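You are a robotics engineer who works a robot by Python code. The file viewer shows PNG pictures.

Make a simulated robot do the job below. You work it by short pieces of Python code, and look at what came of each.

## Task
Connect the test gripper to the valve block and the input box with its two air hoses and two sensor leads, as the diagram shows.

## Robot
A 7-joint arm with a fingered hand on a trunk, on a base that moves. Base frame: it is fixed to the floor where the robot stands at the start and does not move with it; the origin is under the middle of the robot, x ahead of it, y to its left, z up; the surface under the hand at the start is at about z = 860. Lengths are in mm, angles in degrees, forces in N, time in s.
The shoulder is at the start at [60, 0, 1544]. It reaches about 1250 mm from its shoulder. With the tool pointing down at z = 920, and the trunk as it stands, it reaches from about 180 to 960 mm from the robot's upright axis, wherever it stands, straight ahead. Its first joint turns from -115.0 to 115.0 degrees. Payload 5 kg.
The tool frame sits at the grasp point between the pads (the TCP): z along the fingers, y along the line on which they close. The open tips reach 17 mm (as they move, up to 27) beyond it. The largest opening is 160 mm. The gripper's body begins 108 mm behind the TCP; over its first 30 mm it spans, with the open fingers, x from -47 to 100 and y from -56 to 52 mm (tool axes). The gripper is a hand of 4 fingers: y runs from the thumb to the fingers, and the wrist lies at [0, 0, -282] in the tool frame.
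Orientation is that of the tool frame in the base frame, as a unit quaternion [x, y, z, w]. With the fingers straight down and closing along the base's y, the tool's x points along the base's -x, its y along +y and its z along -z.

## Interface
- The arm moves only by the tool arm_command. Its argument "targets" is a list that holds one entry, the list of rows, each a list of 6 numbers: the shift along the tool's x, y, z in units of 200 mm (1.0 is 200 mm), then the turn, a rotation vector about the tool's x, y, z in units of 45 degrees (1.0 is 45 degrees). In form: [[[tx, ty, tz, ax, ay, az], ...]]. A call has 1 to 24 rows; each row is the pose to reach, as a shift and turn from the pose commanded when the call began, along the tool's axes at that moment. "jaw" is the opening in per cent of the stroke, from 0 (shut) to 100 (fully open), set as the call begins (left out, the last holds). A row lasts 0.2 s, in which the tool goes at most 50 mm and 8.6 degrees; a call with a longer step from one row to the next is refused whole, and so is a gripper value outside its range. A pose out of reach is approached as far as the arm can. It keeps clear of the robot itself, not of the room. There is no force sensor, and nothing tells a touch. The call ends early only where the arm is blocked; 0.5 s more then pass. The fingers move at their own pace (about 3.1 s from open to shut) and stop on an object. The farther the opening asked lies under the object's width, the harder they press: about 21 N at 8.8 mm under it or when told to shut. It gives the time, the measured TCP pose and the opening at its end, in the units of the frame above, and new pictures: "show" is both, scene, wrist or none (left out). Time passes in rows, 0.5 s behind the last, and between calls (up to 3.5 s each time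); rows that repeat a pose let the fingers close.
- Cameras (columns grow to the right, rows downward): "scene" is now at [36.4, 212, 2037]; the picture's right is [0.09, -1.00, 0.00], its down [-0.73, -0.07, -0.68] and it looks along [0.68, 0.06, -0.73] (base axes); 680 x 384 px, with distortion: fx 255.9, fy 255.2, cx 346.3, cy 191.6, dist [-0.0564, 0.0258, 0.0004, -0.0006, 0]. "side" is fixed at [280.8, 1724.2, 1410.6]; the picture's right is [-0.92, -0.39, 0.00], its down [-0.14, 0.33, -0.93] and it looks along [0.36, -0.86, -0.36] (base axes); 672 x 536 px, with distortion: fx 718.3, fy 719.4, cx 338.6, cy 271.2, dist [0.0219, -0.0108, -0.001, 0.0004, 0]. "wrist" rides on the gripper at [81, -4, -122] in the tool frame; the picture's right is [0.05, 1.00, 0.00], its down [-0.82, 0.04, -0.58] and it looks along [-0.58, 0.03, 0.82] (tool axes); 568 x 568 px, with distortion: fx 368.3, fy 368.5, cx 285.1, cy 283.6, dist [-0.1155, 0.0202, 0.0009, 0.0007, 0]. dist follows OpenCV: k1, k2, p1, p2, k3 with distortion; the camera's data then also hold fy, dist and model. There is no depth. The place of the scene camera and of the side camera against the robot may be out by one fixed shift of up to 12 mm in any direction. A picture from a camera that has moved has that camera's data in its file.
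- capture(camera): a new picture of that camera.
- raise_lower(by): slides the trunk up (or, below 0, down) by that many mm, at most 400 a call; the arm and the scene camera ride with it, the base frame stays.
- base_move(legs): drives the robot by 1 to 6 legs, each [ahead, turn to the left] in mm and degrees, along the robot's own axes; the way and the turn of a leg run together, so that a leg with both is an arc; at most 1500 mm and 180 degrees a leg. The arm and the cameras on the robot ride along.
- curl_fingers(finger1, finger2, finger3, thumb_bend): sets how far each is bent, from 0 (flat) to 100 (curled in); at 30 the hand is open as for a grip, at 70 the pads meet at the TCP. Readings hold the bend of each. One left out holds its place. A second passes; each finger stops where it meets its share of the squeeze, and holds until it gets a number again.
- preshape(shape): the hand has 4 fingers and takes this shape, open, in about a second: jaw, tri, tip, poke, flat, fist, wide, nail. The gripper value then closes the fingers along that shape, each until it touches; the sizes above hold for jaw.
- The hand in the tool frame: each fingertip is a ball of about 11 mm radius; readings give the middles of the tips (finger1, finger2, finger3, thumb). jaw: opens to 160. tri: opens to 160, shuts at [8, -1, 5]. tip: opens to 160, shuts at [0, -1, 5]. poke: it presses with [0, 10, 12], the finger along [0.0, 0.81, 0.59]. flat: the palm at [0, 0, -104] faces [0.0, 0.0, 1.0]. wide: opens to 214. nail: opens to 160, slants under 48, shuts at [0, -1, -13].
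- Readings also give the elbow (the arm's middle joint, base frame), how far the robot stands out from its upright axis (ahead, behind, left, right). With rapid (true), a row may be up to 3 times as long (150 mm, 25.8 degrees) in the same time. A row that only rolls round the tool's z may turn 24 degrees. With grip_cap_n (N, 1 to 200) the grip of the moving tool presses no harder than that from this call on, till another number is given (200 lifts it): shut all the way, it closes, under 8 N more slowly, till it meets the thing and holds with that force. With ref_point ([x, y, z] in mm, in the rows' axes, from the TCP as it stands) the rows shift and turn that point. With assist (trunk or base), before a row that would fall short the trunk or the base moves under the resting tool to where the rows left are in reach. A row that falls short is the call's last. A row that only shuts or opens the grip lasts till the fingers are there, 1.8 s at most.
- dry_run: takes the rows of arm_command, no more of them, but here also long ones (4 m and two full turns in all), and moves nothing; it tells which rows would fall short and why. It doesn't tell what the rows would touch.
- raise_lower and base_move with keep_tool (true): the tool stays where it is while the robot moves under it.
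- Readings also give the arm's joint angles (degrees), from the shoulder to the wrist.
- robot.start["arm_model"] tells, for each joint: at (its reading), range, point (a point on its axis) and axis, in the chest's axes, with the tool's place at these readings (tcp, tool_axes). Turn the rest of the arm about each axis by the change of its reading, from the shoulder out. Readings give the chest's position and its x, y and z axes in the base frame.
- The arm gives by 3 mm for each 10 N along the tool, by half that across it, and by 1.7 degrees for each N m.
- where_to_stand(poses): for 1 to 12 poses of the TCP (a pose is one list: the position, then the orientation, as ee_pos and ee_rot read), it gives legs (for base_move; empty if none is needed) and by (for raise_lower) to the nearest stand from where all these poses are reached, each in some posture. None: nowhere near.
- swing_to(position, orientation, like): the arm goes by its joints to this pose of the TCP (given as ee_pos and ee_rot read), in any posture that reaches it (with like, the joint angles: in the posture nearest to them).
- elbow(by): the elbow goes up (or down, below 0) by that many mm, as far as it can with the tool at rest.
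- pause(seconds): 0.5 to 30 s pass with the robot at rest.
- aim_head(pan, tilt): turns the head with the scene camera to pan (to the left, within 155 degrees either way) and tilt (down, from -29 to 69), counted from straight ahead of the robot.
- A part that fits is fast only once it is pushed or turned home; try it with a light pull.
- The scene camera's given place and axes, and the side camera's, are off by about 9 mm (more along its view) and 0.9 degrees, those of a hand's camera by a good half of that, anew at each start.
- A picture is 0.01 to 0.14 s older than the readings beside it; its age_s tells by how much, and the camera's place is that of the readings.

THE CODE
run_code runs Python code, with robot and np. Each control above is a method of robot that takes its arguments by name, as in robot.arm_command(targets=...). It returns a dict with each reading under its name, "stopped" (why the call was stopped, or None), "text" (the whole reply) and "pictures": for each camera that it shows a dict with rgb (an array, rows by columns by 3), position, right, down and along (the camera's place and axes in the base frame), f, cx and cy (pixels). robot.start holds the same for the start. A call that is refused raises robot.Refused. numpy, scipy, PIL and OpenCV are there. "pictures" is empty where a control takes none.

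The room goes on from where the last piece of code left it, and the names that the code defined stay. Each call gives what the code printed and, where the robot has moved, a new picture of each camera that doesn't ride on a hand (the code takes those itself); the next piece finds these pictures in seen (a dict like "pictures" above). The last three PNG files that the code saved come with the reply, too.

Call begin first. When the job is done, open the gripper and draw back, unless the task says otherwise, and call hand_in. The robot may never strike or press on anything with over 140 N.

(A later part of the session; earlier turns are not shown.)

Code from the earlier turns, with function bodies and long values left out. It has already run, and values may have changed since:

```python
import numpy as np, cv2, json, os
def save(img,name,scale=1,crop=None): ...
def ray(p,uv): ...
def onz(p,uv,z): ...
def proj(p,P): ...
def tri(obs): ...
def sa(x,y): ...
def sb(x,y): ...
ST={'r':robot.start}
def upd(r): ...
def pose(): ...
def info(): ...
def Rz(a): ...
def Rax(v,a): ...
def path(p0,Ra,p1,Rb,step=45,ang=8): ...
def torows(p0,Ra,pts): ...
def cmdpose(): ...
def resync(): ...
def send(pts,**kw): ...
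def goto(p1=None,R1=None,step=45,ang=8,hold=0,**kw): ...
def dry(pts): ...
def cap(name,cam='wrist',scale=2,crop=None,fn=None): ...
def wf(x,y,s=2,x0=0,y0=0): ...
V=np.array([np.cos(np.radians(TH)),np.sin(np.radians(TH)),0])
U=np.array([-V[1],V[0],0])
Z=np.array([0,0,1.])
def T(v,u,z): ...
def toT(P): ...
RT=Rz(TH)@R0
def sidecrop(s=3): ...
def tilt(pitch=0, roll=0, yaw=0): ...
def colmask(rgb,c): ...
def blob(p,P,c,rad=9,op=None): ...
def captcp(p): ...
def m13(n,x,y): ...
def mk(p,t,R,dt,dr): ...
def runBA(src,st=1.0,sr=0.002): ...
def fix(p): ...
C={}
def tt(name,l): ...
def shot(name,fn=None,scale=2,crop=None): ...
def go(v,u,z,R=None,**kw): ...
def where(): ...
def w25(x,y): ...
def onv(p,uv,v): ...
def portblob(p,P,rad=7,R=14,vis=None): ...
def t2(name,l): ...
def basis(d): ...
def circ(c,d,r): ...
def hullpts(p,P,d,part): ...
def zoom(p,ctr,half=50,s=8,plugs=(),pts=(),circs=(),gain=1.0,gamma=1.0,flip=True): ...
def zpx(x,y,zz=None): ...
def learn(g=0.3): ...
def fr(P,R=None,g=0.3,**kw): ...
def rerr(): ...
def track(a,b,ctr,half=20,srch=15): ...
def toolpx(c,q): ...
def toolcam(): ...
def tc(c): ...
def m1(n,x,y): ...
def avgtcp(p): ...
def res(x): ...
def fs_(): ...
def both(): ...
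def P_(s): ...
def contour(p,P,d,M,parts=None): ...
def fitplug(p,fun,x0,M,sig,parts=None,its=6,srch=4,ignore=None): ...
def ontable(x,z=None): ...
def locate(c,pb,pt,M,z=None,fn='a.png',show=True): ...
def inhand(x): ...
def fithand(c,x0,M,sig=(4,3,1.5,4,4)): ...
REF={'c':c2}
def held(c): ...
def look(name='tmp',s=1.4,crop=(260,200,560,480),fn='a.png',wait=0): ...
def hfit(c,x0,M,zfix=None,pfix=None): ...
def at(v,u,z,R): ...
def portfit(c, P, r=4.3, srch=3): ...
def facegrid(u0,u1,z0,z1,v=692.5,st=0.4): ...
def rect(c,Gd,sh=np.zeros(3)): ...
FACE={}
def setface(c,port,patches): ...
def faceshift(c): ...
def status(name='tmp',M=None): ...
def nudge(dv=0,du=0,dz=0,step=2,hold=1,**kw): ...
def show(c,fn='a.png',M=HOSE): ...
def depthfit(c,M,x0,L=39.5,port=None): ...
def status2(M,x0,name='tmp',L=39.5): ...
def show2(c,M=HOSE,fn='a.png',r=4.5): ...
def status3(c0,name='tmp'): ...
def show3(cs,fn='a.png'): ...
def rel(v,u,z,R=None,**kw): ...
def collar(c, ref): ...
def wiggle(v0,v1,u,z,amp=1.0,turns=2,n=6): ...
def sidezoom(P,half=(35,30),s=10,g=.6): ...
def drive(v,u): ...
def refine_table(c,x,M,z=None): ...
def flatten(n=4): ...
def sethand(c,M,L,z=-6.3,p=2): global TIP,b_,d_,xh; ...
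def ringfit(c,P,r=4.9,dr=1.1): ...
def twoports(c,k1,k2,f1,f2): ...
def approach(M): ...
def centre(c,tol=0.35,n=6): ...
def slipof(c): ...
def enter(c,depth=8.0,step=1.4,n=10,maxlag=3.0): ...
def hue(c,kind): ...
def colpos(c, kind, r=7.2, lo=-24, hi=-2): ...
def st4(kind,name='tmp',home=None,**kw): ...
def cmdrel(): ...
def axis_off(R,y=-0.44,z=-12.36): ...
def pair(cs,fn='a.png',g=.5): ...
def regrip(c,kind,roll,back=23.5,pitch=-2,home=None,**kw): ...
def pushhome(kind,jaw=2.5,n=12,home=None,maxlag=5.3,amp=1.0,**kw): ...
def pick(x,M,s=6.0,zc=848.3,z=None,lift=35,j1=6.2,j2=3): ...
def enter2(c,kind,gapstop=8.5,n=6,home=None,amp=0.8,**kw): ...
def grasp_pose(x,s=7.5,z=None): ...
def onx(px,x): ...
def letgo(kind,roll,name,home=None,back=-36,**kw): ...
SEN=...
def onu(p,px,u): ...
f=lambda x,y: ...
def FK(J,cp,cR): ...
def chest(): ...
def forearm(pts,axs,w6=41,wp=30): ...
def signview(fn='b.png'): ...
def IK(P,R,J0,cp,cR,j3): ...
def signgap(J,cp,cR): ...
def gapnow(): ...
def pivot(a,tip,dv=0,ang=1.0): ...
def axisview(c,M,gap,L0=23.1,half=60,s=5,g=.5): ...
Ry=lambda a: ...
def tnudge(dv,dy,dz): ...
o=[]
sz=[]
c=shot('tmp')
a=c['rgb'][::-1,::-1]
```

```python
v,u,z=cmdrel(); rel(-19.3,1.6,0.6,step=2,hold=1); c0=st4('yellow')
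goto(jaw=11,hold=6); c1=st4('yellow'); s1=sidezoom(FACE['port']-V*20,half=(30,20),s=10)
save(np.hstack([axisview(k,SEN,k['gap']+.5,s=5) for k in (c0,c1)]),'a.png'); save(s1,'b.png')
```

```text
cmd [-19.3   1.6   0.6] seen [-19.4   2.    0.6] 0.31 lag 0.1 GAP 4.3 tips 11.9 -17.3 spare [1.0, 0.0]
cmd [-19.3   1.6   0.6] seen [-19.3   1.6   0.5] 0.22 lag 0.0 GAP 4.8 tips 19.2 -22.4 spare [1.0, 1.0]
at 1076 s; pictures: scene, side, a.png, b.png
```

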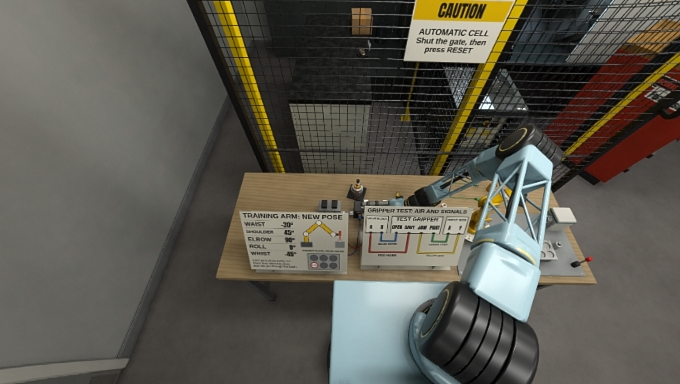

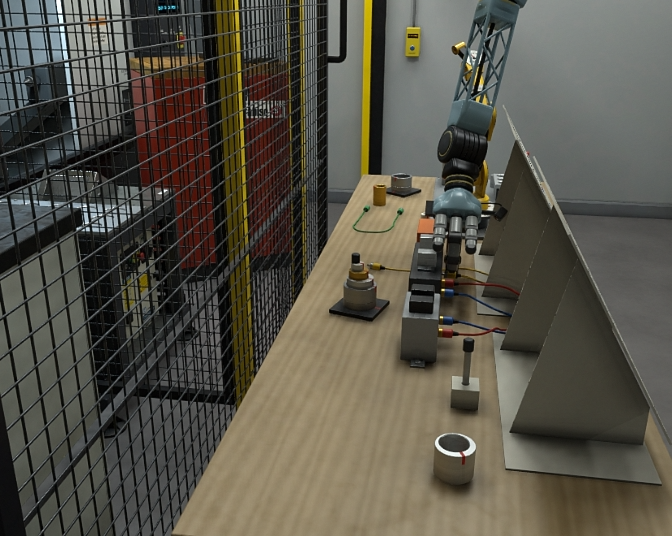

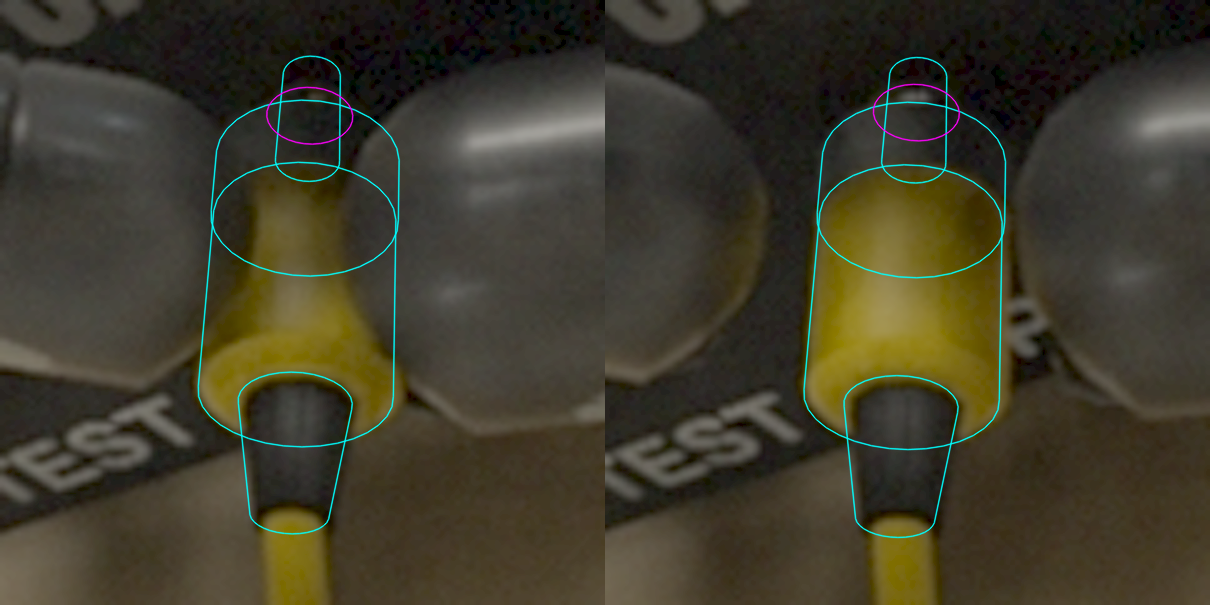

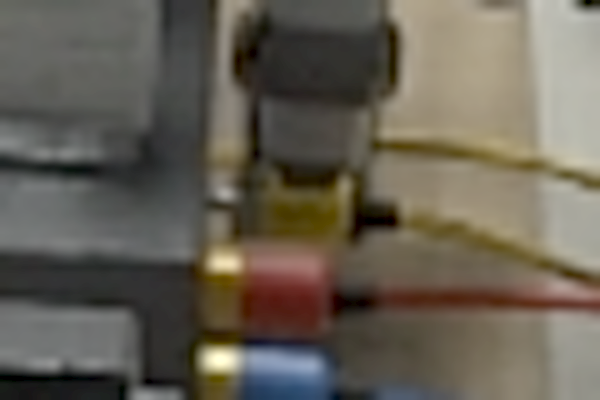

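```python
def toshoulder(kind,roll,gap,pitch=2,back=23.1,**kw):
    v,u,z=cmdrel(); R2=tilt(0,roll)@Ry(pitch); u2,z2=axis_off(R2); vb=-(back+gap+10.5)
    goto(FACE['port']+T(vb,u,z),R2,step=3,ang=1); gapnow(); rel(vb,u2,z2,R2,step=2,ang=1,hold=1); c=st4(kind,**kw)
    v,u,z=cmdrel(); rel(v,u+(u2-c['seen'][1])*.8,z+(z2-c['seen'][2])*.8,hold=1)
    c=st4(kind,**kw); gapnow(); return c
c=toshoulder('yellow',38,5.0); pair([c1,c])
```

```text
sign gap 21.3 J [32.2, 88.1, 20.8, 93.9, 31.8, 22.2, -150.3] chest z 1568.2
cmd [-38.6   8.   -9.5] seen [-38.2   8.2  -9.3] 0.11 lag -0.4 GAP 4.4 tips 19.2 -22.4 spare [1.0, 1.0]
cmd [-38.6   7.8  -9.6] seen [-38.    8.3  -9.7] 0.1 lag -0.6 GAP 4.4 tips 19.2 -22.4 spare [1.0, 1.0]
sign gap 20.1 J [31.7, 89.3, 21.0, 92.9, 31.6, 21.7, -150.1] chest z 1568.2
at 1080 s; pictures: scene, side, a.png
```

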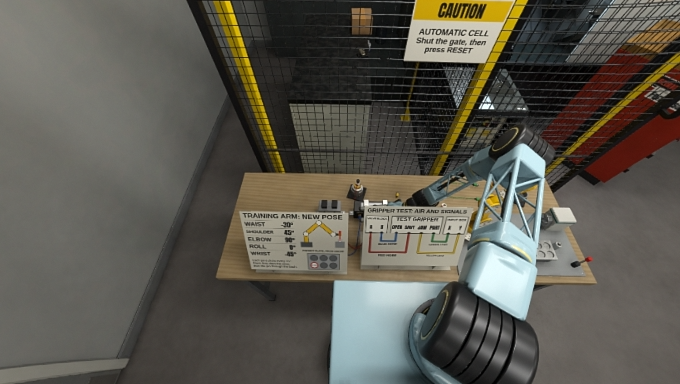

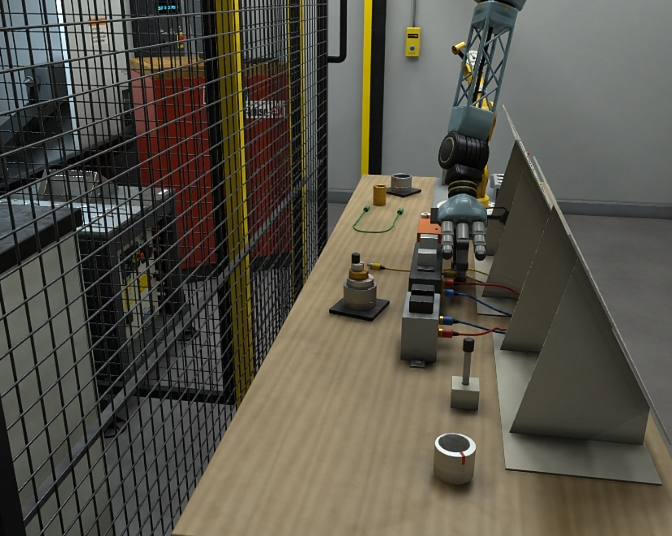

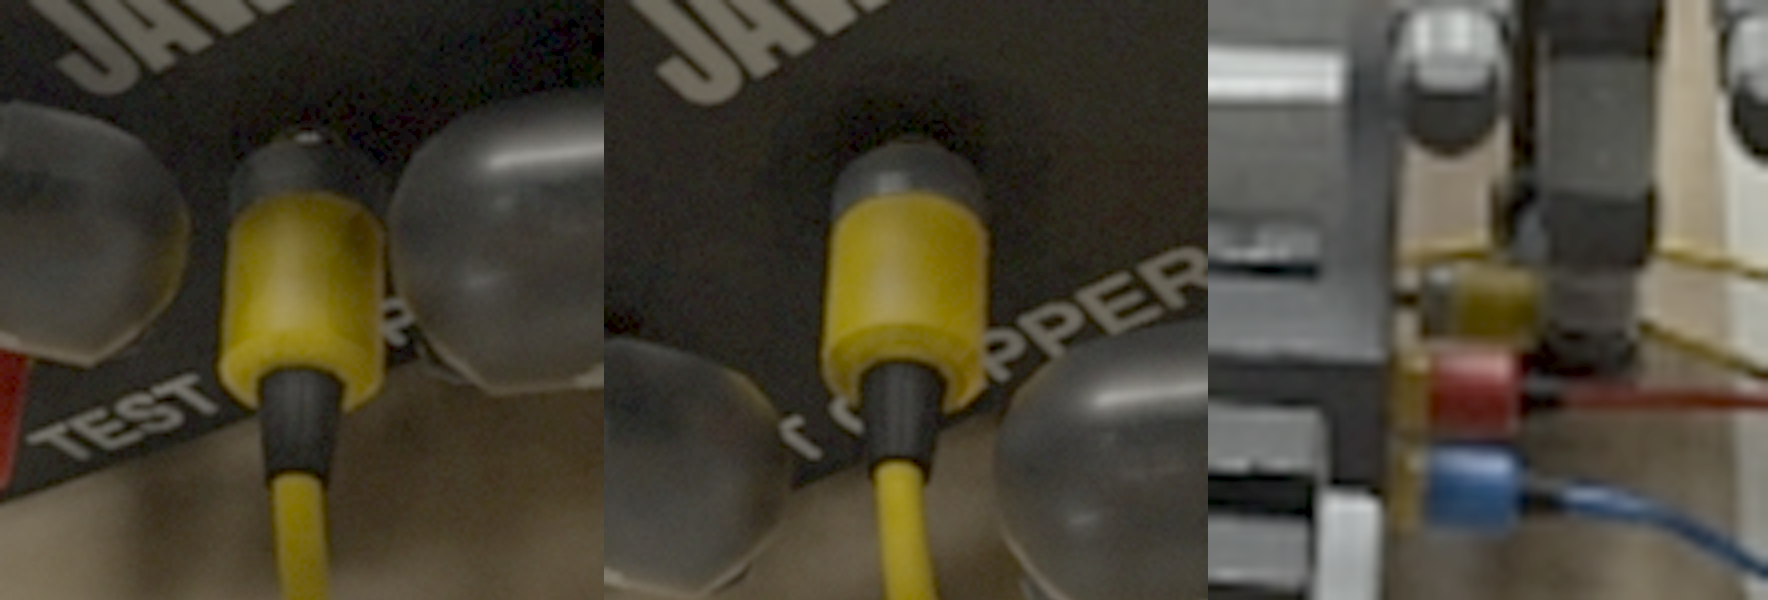

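```python
tnudge(0,-0.5,0); c=pushhome('yellow',n=9); gapnow()
```

```text
cmd [-38.6   7.4  -9.9] seen [-38.1   8.2  -9.5] 0.09 lag -0.5 GAP 4.9 tips 11.2 -16.4 spare [3.0, 3.0]
cmd [-34.6   7.4  -9.9] seen [-35.8   8.3 -10.6] 0.11 lag 1.2 GAP 5.3 tips 11.2 -16.4 spare [2.0, 4.0]
cmd [-32.4   7.4  -9.9] seen [-34.4   7.5 -10.9] 0.11 lag 2.0 GAP 5.4 tips 12.7 -16.4 spare [2.0, 4.0]
cmd [-30.2   7.4  -9.9] seen [-33.3   7.6 -10.7] 0.12 lag 3.1 GAP 5.0 tips 12.7 -15.4 spare [2.0, 4.0]
cmd [-28.    7.4  -9.9] seen [-30.9   7.5 -11. ] 0.14 lag 2.9 GAP 2.7 tips 12.7 -15.6 spare [2.0, 4.0]
cmd [-25.8   7.4  -9.9] seen [-29.7   7.4 -11. ] 0.14 lag 3.9 GAP 1.6 tips 12.7 -15.4 spare [2.0, 4.0]
cmd [-24.1   7.4  -9.9] seen [-28.6   7.3 -10.4] 0.15 lag 4.5 GAP 0.5 tips 12.1 -15.6 spare [2.0, 4.0]
cmd [-23.    7.4  -9.9] seen [-28.    7.6 -10.2] 0.16 lag 4.9 GAP 0.4 tips 13.8 -16.0 spare [2.0, 4.0]
sign gap 27.7 J [30.9, 89.6, 20.7, 91.2, 31.9, 23.0, -150.1] chest z 1569.4
at 1101 s; pictures: scene, side, a.png
```

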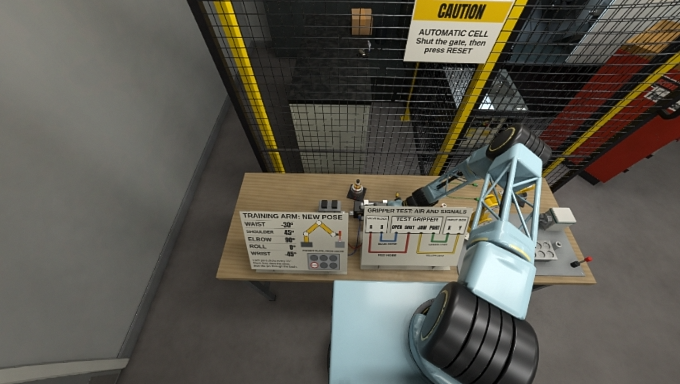

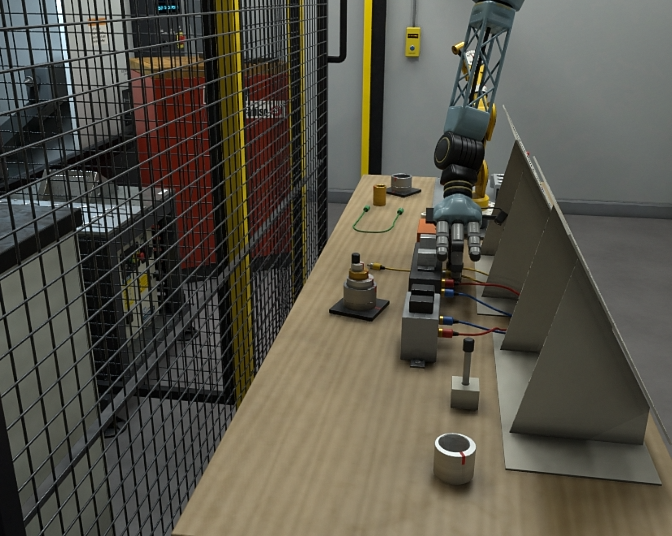

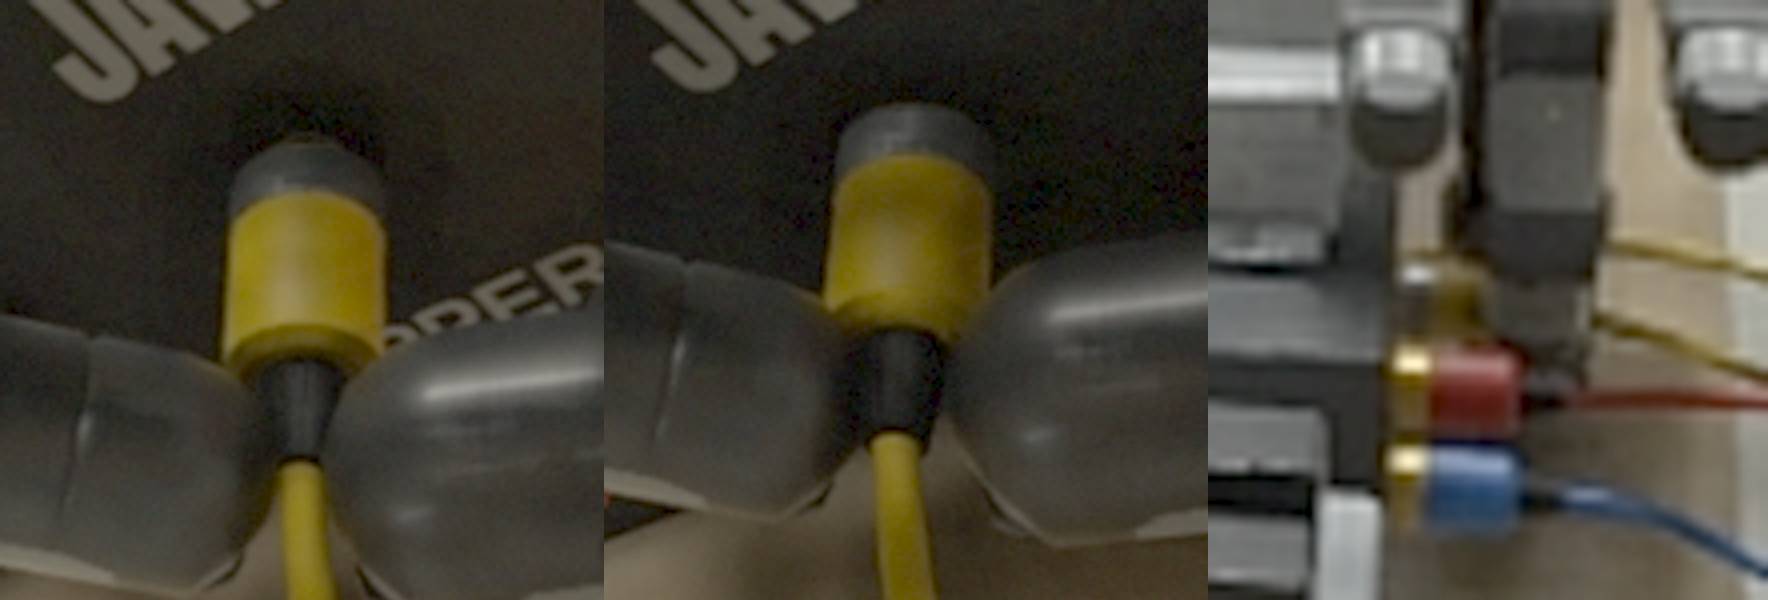

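```python
v,u,z=cmdrel(); wiggle(v,v+0.6,u,z,amp=1.0); c=st4('yellow')
c=letgo('yellow',38,'J4',back=-33); gapnow(); c2=shot('tmp'); c2['port']=c['port']
pair([c,c2]); where()
```

```text
cmd [-22.4   7.4  -9.9] seen [-27.6   7.6  -9.8] 0.16 lag 5.1 GAP -0.5 tips 13.2 -16.0 spare [10.0, 12.0]
cmd [-22.4   7.4  -9.9] seen [-27.5   7.6  -9.8] 0.15 lag 5.1 GAP -0.4 tips 13.2 -16.0 spare [10.0, 12.0]
cmd [-33.    7.4  -9.9] seen [-33.4   6.2  -9.9] 0.12 lag 0.4 GAP -0.9 tips 22.5 -24.1 spare [2.0, 2.0]
sign gap 35.9 J [34.1, 83.9, 23.5, 99.4, 31.3, 18.9, -149.0] chest z 1569.0
T [660.3 249.9 935.9] err [ 0.8 -0.1 -0. ] J [34.1, 83.9, 23.5, 99.4, 31.3, 18.9, -149.0] elbowT [ 548.1  -69.4 1583.1] w 23.0 t 1110.4
at 1110 s; pictures: scene, side, a.png
```

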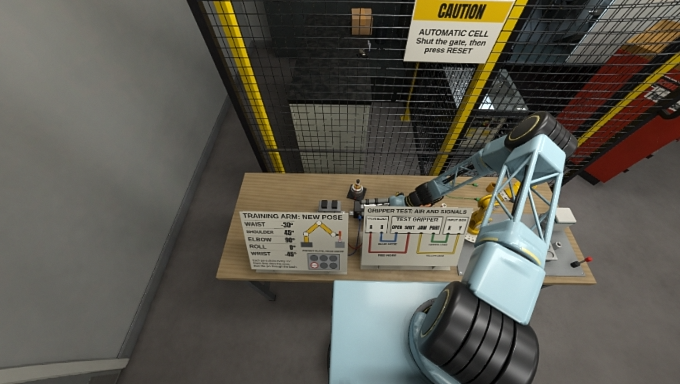

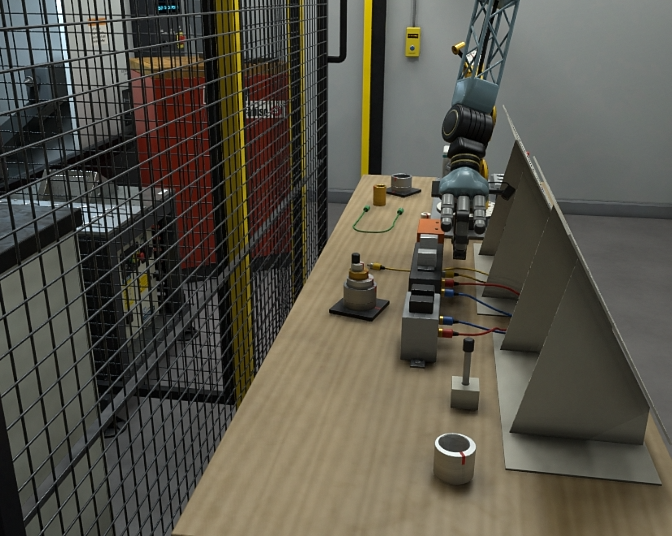

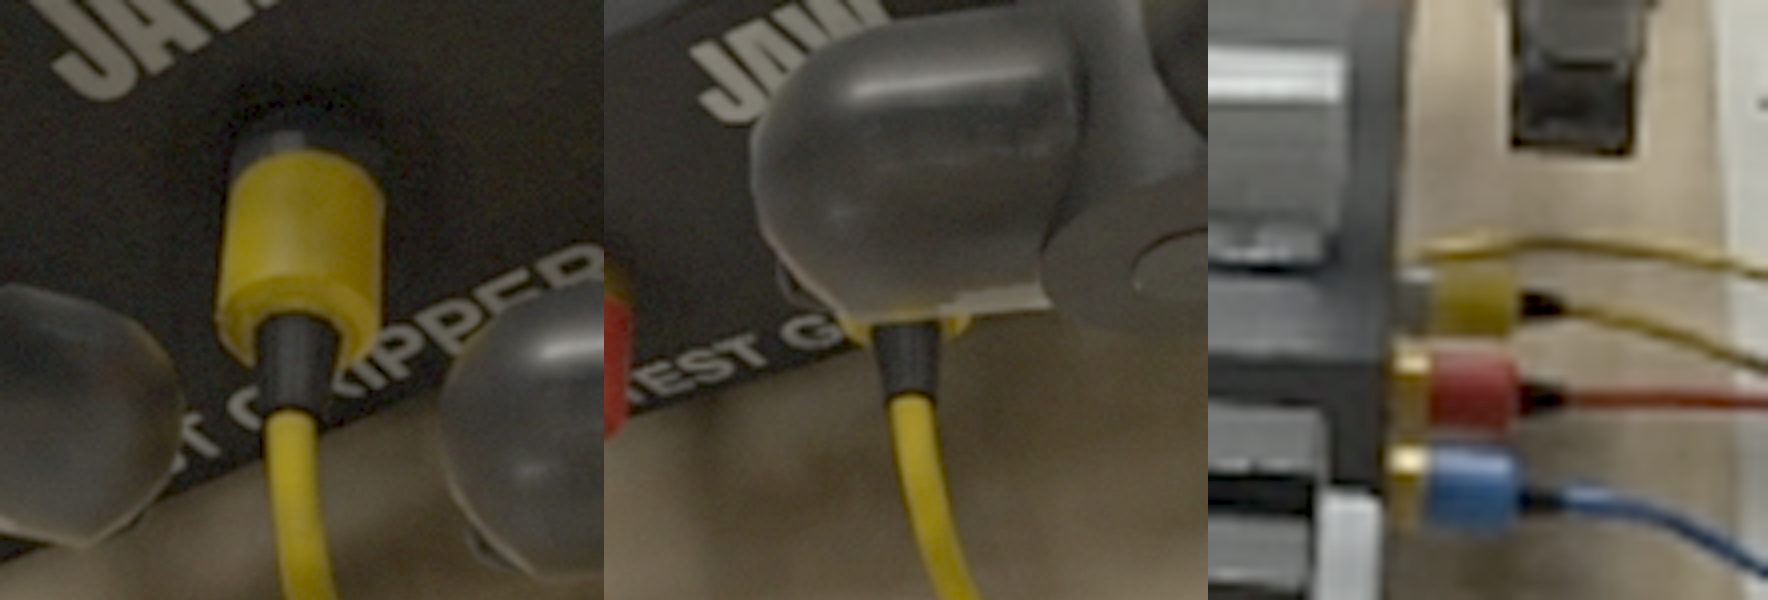

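```python
fr(T(675,250,1000),tilt(10,35),step=15,ang=4); fr(T(770,230,1080),tilt(5,10)); fr(T(850,120,1180),tilt(0,0,-60)); where()
fr(T(870,60,1230),tilt(0,0,-105)@Ry(-25)); where(); goto(jaw=45,hold=5)
c=shot('ta1','a.png',2); sp=robot.capture(camera='side')['pictures']['side']; sc=robot.capture(camera='scene')['pictures']['scene']
save(cv2.resize(sp['rgb'][30:250,420:530],None,fx=5,fy=5,interpolation=cv2.INTER_CUBIC),'b.png')
```

```text
T [ 850.1  118.7 1180.7] err [ 0.  -0.9  0.5] J [-12.4, 58.9, -27.5, 90.5, 38.1, 40.2, -63.5] elbowT [ 566.3  274.3 1789.9] w 22.9 t 1115.4
T [ 871.6   60.9 1229.3] err [ 1.1  0.7 -0.5] J [-29.8, 72.3, -55.4, 81.6, 35.4, 53.3, -8.2] elbowT [ 559.4  407.4 1693.8] w 22.9 t 1117.5
at 1120 s; pictures: scene, side, a.png, b.png
```

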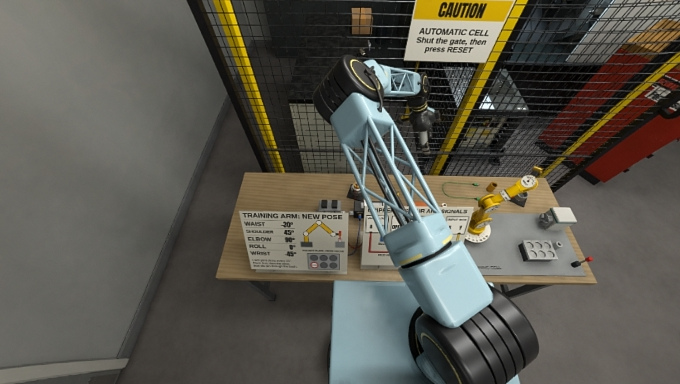

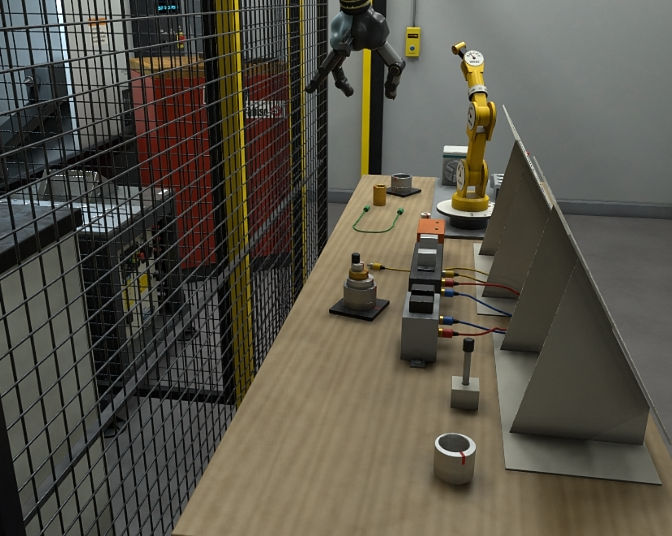

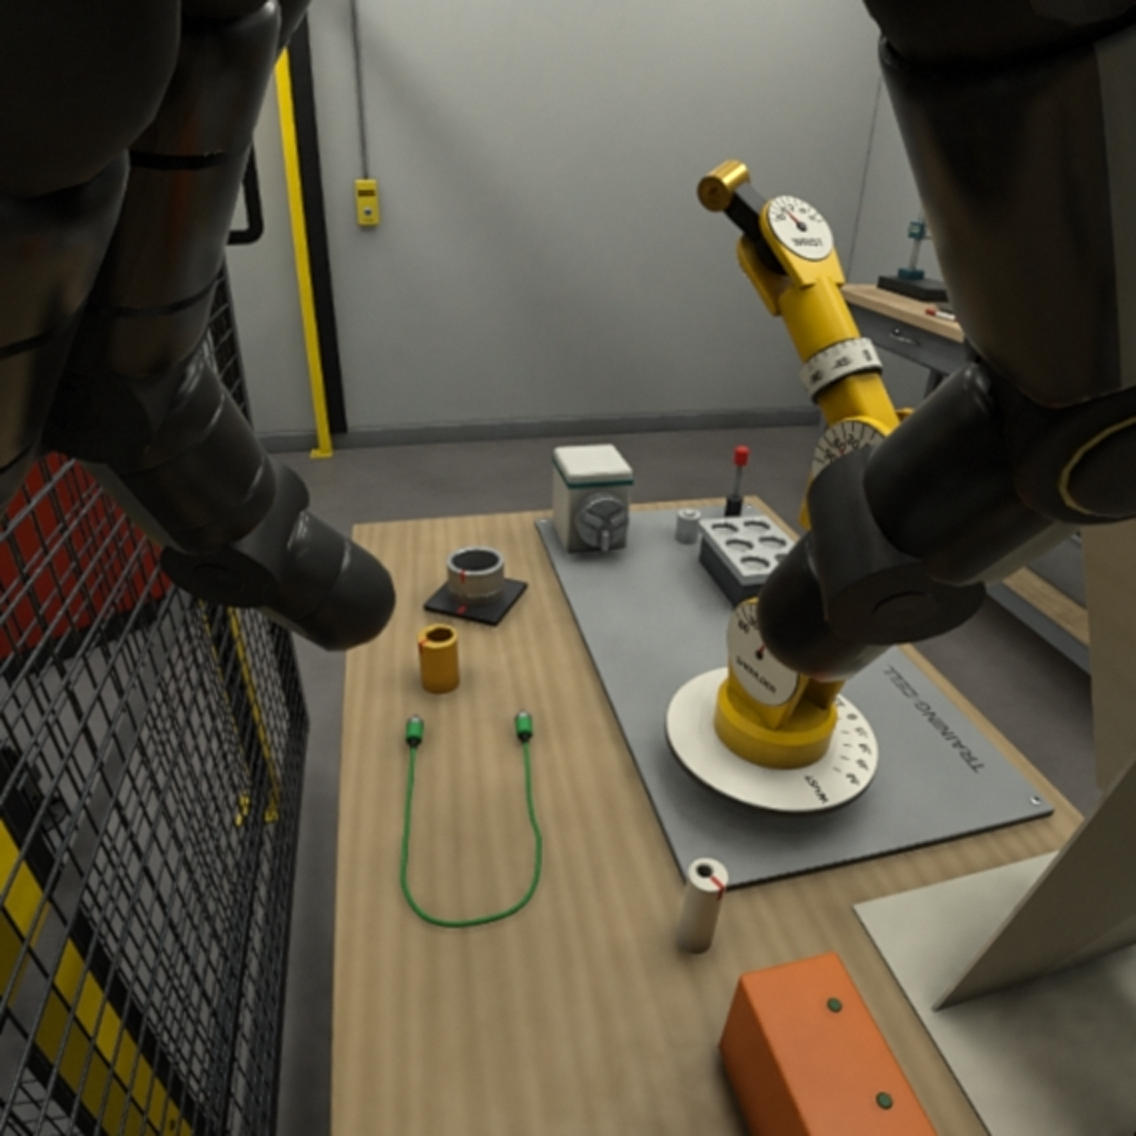

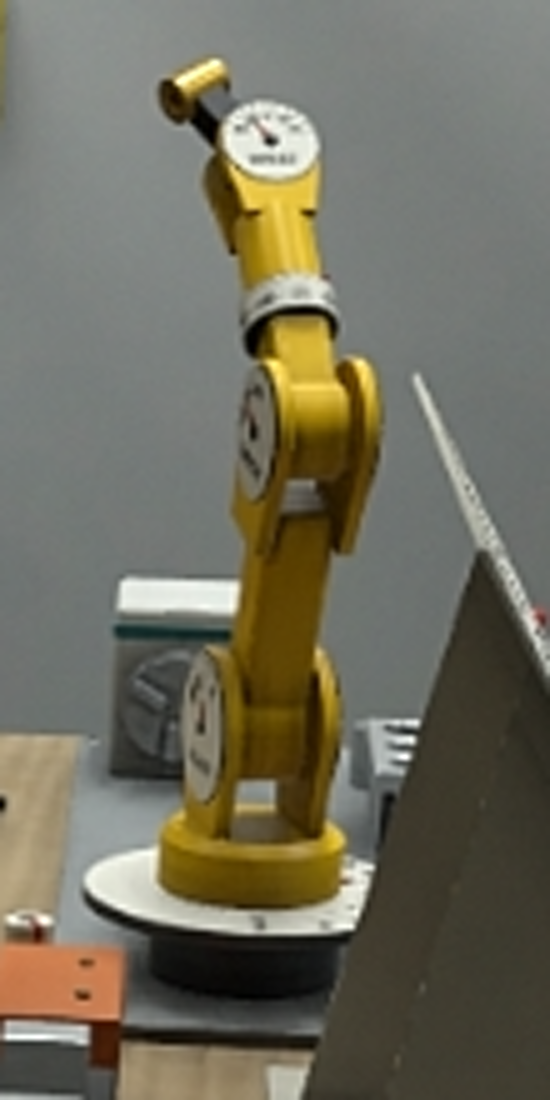

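```python
sf=lambda x,y:(420+x/5,30+y/5)
TA={}
for nm,w,s,e in [('tool',(722,186),(195,88),(537,170)),('wrist',(800,226),(270,140),(528,182)),('roll',(840,368),(290,310),(507,193)),('elbow',(868,455),(305,430),(491,202)),('sh',(785,640),(260,715),(482,218)),('base',(775,730),(255,860),(478,228))]:
    obs=[(sp,sf(*s)),(sc,e)]+([(c,wf(*w,2))] if nm not in('elbow','sh') else [])
    X,r=tri(obs); TA[nm]=X; print(nm,toT(X),r)
for nm,p,z in [('g1b',(414,738),857),('g1t',(415,716),857),('g2b',(525,734),857),('g2t',(523,711),857),('plate',(688,895),856),('plate2',(537,520),856),('signcorner',(856,906),852)]: print(nm,toT(onz(c,wf(*p,2),z)))
```

```text
tool [ 672.8 -333.1 1283.7] [9.3, 15.9, 7.0]
wrist [ 632.3 -294.7 1262.2] [11.1, 16.4, 6.6]
roll [ 620.2 -245.5 1185.9] [9.3, 8.1, 1.5]
elbow [ 610.4 -203.6 1133.1] [9.8, 9.8]
sh [ 616.4 -237.1  981.3] [15.4, 15.4]
base [ 610.5 -247.3  891. ] [24.7, 20.7, 16.0]
g1b [ 914.6 -310.7  857. ]
g1t [ 912.3 -339.3  857. ]
g2b [ 819.1 -298.3  857. ]
g2t [ 815.6 -328.6  857. ]
plate [ 735.9 -114.5  856. ]
plate2 [ 730.1 -713.6  856. ]
signcorner [620.6 -80.3 852. ]
at 1120 s; pictures: none, as the robot has not moved
```

```python
TAC=[(T(635,-230,880),80),(T(630,-228,985),48),(T(612,-200,1135),48),(T(622,-245,1188),32),(T(635,-292,1260),36),(T(673,-330,1285),26)]
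TAP=[(a*(1-f_)+b*f_,ra*(1-f_)+rb*f_) for (a,ra),(b,rb) in zip(TAC[:-1],TAC[1:]) for f_ in np.linspace(0,1,6)]
TAX=np.array([p for p,r in TAP]); TAR=np.array([r for p,r in TAP])
def tagap(J,cp,cR):
    t,Rt,pts,axs=FK(J,cp,cR); segs=[(t-Rt[:,2]*60,pts[5],62),(pts[5],pts[4],56),(pts[4],pts[3],68),(pts[3],pts[2],75)]; best=1e9
    for a,b,r in segs:
        P=a+(b-a)*np.linspace(0,1,15)[:,None]; best=min(best,(np.linalg.norm(P[:,None]-TAX[None],axis=2)-TAR-r).min())
    return round(best)
cp0,cR=chest(); b0=np.array(ST['r']['robot x, y, heading']); print(toT(cp0))
poses={'g1':(T(914,-316,848),tilt(0,0,-95),[28,100,-2,30,3,50,-10]),'PART':(T(655,195,885),tilt(0,35),[30,88,20,95,30,22,-150]),'X':(T(655,69,885),tilt(0,17),[30,88,20,95,0,22,-110]),'Y':(T(655,20,885),tilt(0,28),[30,88,20,95,30,22,-140])}
for ub in (196,130,60):
  for nm,(P,R,J0) in poses.items():
    for cz in ([1544,1470] if nm=='g1' else [1544]):
        cp=cp0+U*(ub-196); cp[2]=cz; row=[]
        for j3 in (-25,-10,5,20,35):
            J1,e=IK(P,R,np.array(J0,float),cp,cR,j3)
            row.append('j3 %d: sg %s ta %s j4 %d j7 %d'%(j3,round(signgap(J1,cp,cR)[0]),tagap(J1,cp,cR),J1[3],J1[6]) if e<1 else 'x')
        print(ub,nm,cz,' | '.join(row))
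```

```text
[  62.8  198.3 1566.3]
196 g1 1544 x | x | x | x | x
196 g1 1470 x | x | x | x | x
196 PART 1544 j3 -25: sg 36 ta 128 j4 96 j7 -181 | j3 -10: sg 38 ta 128 j4 96 j7 -180 | j3 5: sg 31 ta 128 j4 96 j7 -173 | j3 20: sg 14 ta 115 j4 96 j7 -150 | j3 35: sg -4 ta 87 j4 96 j7 -101
196 X 1544 j3 -25: sg 45 ta 83 j4 98 j7 -182 | j3 -10: sg 44 ta 83 j4 98 j7 -177 | j3 5: sg 35 ta 83 j4 98 j7 -158 | j3 20: sg 36 ta 82 j4 98 j7 -97 | j3 35: sg 24 ta 71 j4 98 j7 -65
196 Y 1544 j3 -25: sg 37 ta -12 j4 90 j7 -179 | j3 -10: sg 33 ta -12 j4 90 j7 -173 | j3 5: sg 23 ta -12 j4 90 j7 -159 | j3 20: sg 31 ta -12 j4 90 j7 -132 | j3 35: sg 35 ta -19 j4 90 j7 -103
130 g1 1544 x | x | x | x | x
130 g1 1470 x | x | x | x | x
130 PART 1544 j3 -25: sg 35 ta 128 j4 98 j7 -180 | j3 -10: sg 39 ta 128 j4 98 j7 -181 | j3 5: sg 36 ta 128 j4 98 j7 -178 | j3 20: sg 21 ta 113 j4 98 j7 -158 | j3 35: sg 12 ta 79 j4 98 j7 -94
130 X 1544 j3 -25: sg 44 ta 83 j4 101 j7 -181 | j3 -10: sg 46 ta 83 j4 101 j7 -180 | j3 5: sg 40 ta 83 j4 101 j7 -167 | j3 20: sg 47 ta 82 j4 101 j7 -85 | j3 35: sg 23 ta 66 j4 101 j7 -51
130 Y 1544 j3 -25: sg 40 ta -12 j4 94 j7 -181 | j3 -10: sg 37 ta -12 j4 94 j7 -177 | j3 5: sg 28 ta -12 j4 94 j7 -164 | j3 20: sg 37 ta -12 j4 94 j7 -133 | j3 35: sg 32 ta -22 j4 94 j7 -95
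60 g1 1544 x | x | x | x | x
60 g1 1470 j3 -25: sg 177 ta 52 j4 35 j7 -30 | j3 -10: sg 187 ta 33 j4 35 j7 -24 | j3 5: sg 183 ta 11 j4 35 j7 -18 | j3 20: sg 178 ta -13 j4 35 j7 -12 | j3 35: sg 173 ta -40 j4 35 j7 -6
60 PART 1544 j3 -25: sg 31 ta 128 j4 100 j7 -177 | j3 -10: sg 38 ta 128 j4 100 j7 -181 | j3 5: sg 38 ta 128 j4 100 j7 -181 | j3 20: sg 30 ta 112 j4 100 j7 -169 | j3 35: sg 28 ta 75 j4 100 j7 -86
60 X 1544 j3 -25: sg 42 ta 83 j4 103 j7 -179 | j3 -10: sg 47 ta 83 j4 103 j7 -182 | j3 5: sg 46 ta 83 j4 103 j7 -176 | j3 20: sg 42 ta 82 j4 103 j7 -65 | j3 35: sg 23 ta 63 j4 103 j7 -36
60 Y 1544 j3 -25: sg 40 ta -12 j4 98 j7 -181 | j3 -10: sg 41 ta -12 j4 98 j7 -180 | j3 5: sg 34 ta -12 j4 98 j7 -170 | j3 20: sg 40 ta -12 j4 98 j7 -136 | j3 35: sg 30 ta -24 j4 98 j7 -83
at 1120 s; pictures: none, as the robot has not moved
```

```python
goto(jaw=16,hold=3); fr(T(800,150,1330),tilt(0,0,-40)); fr(T(564,196,1360),RT); where()
drive(64,72); where(); print(ST['r']['stopped'] if 'stopped' in ST['r'] else '')
```

```text
T [ 564.   195.8 1359.4] err [ 0.  -0.2 -0.4] J [-22.4, 19.0, -25.1, 135.4, 17.0, 28.4, -106.5] elbowT [ 313.9  257.4 2025.6] w 25.4 t 1126.6
base [66.4 72.7  0. ] 14.8
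T [ 564.1   77.6 1359.9] err [0. 0. 0.] J [-22.2, 19.1, -25.0, 135.3, 16.9, 28.5, -106.4] elbowT [ 315.8  134.9 2024.1] w 25.4 t 1135.9
None
at 1136 s; pictures: scene, side
```

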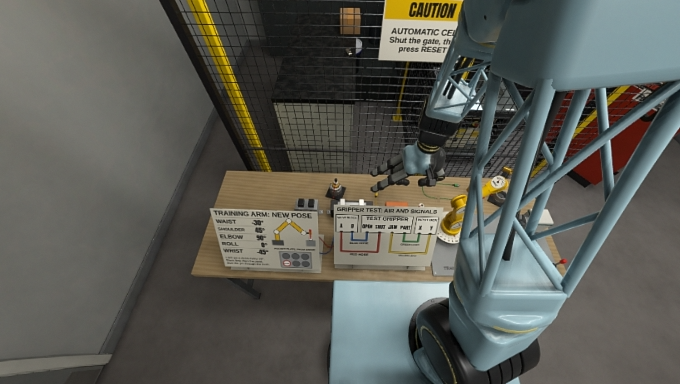

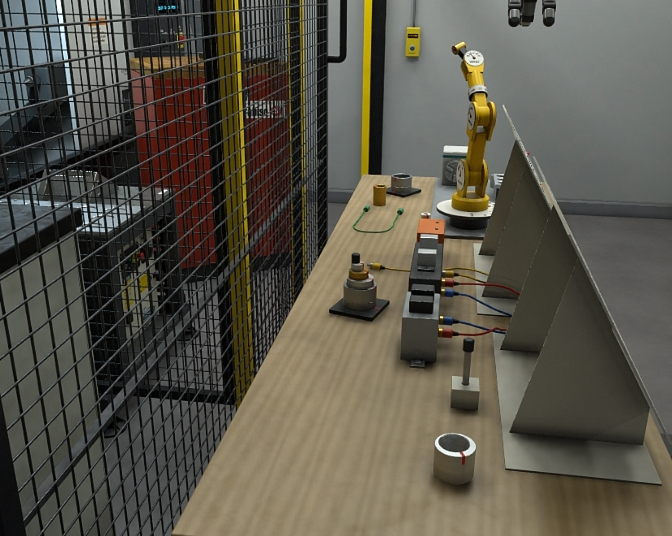

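```python
def gaps():
    J=np.array(ST['r']['joint angles']); print('sign',signgap(J,*chest())[0],'train',tagap(J,*chest()),'J',J.tolist(),'chest z',ST['r']['chest position'][2]); return min(signgap(J,*chest())[0],tagap(J,*chest()))
fr(T(800,70,1330),tilt(0,0,-30)); fr(T(870,40,1180),tilt(0,0,-70)); gaps()
upd(robot.raise_lower(by=float(1470-ST['r']['chest position'][2]))); resync(); where()
fr(T(880,-20,1050),tilt(0,0,-90)); gaps()
c=shot('g0','a.png',2)
```

```text
sign 376.6 train 258 J [-17.0, 61.3, -31.0, 87.4, 41.3, 43.1, -51.2] chest z 1567.7
T [ 869.7   38.6 1082.6] err [0. 0. 0.] J [-17.3, 61.5, -31.7, 87.4, 42.0, 43.5, -51.8] elbowT [ 563.6  192.2 1677.4] w 25.4 t 1142.1
sign 283.0 train 212 J [-13.6, 66.3, -33.9, 83.6, 46.4, 44.8, -37.4] chest z 1470.3
at 1143 s; pictures: scene, side, a.png
```

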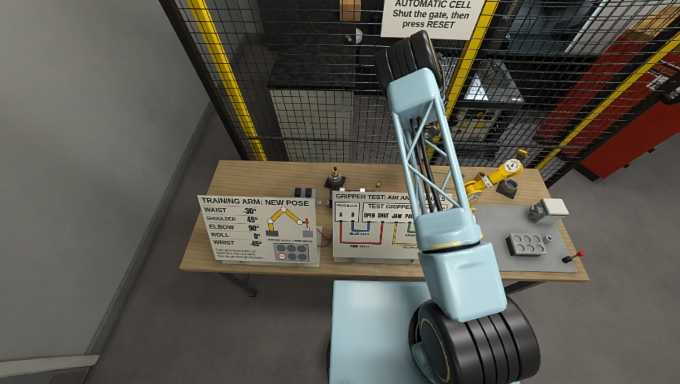

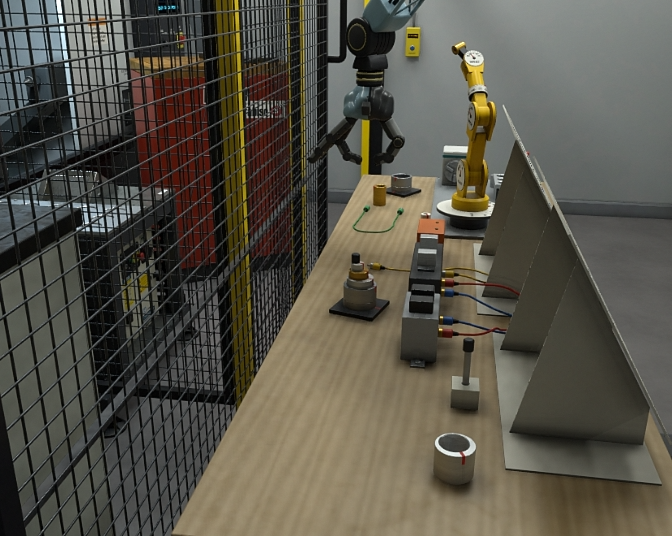

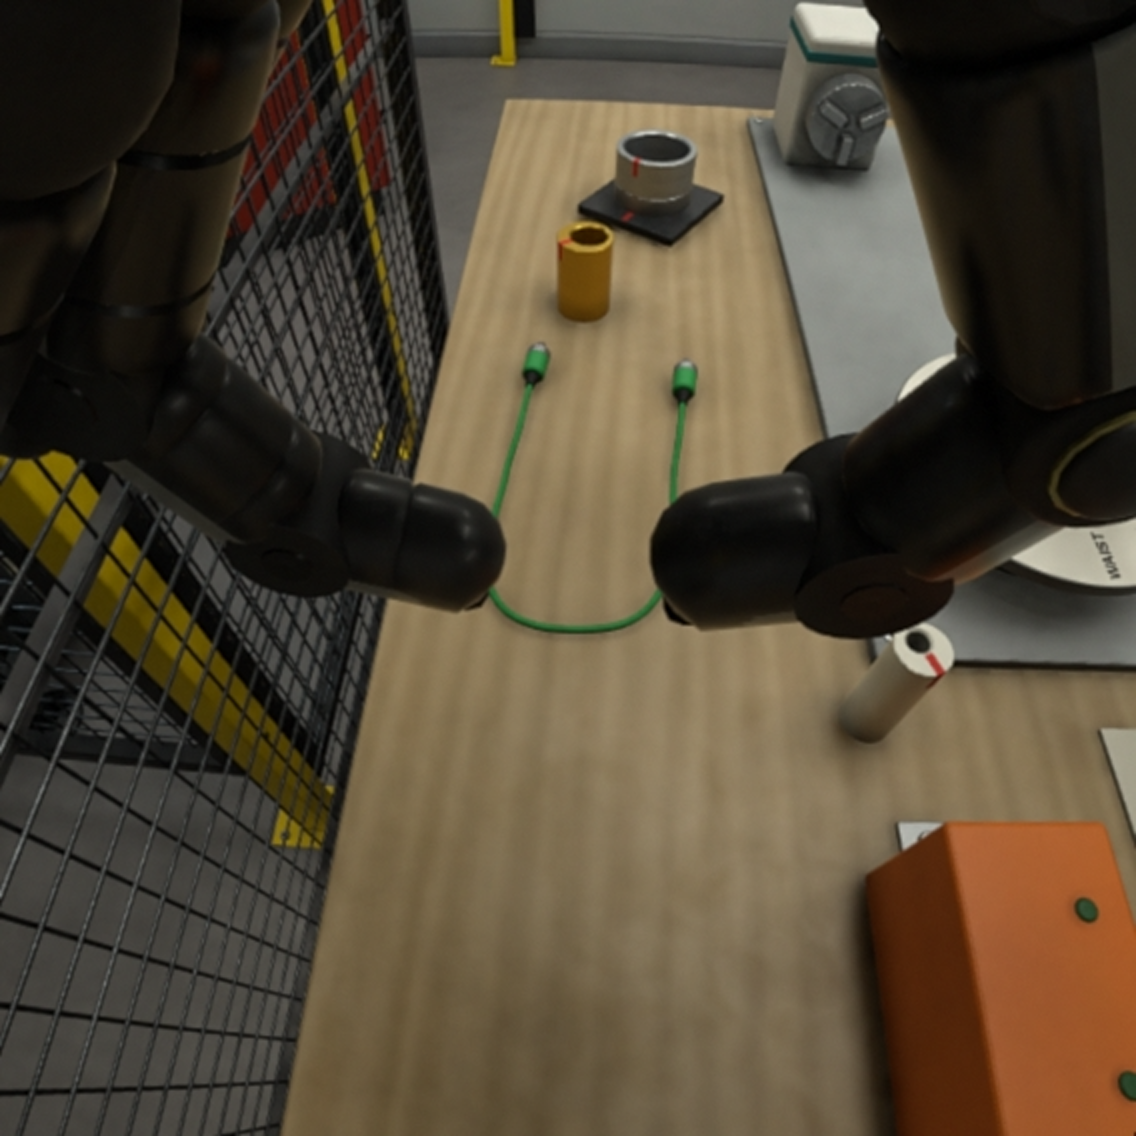

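```python
for p,q in [((945,824),(872,1008)),((1103,824),(1066,1040))]: print(toT(onz(c,wf(*p,2),926.5)),toT(onz(C['y0'],wf(*q,2),926.5)))
a=toT(onz(c,wf(534,372,2),857)); b=toT(onz(c,wf(540,346,2),857)); x=[a[0],a[1],np.degrees(np.arctan2(b[1]-a[1],b[0]-a[0]))]; print(x)
G,Rg=grasp_pose(x,6)
fr(T(905,-150,1000),Rg,step=30); gaps()
fr(T(912,-240,970),Rg,step=20); g=gaps()
if g>40: fr(G+Z*930,Rg,step=15); gaps()
c=look('g1',crop=(330,20,560,250))
```

```text
[752.7 -12.3 926.5] [751.2 -12.4 926.5]
[694.6 -12.5 926.5] [694.3 -13.1 926.5]
[np.float64(914.8561864710463), np.float64(-310.49780004743957), np.float64(-94.15717730132297)]
sign 265.2 train 181 J [-2.1, 75.0, -34.1, 70.4, 46.7, 48.3, -38.4] chest z 1470.2
sign 246.5 train 153 J [5.7, 81.2, -35.6, 59.6, 46.9, 52.0, -40.6] chest z 1469.8
sign 214.1 train 96 J [14.2, 89.2, -35.7, 44.4, 44.6, 56.4, -38.5] chest z 1469.8
held [4.61, -8.0, 0.44]
T [ 915.7 -315.7  926.9] err [ 0.6  0.6 -2.2] J [14.2, 89.2, -35.7, 44.4, 44.6, 56.4, -38.5] elbowT [ 604.7  -66.8 1441.7] w 25.4 t 1148.8
at 1149 s; pictures: scene, side, a.png
```

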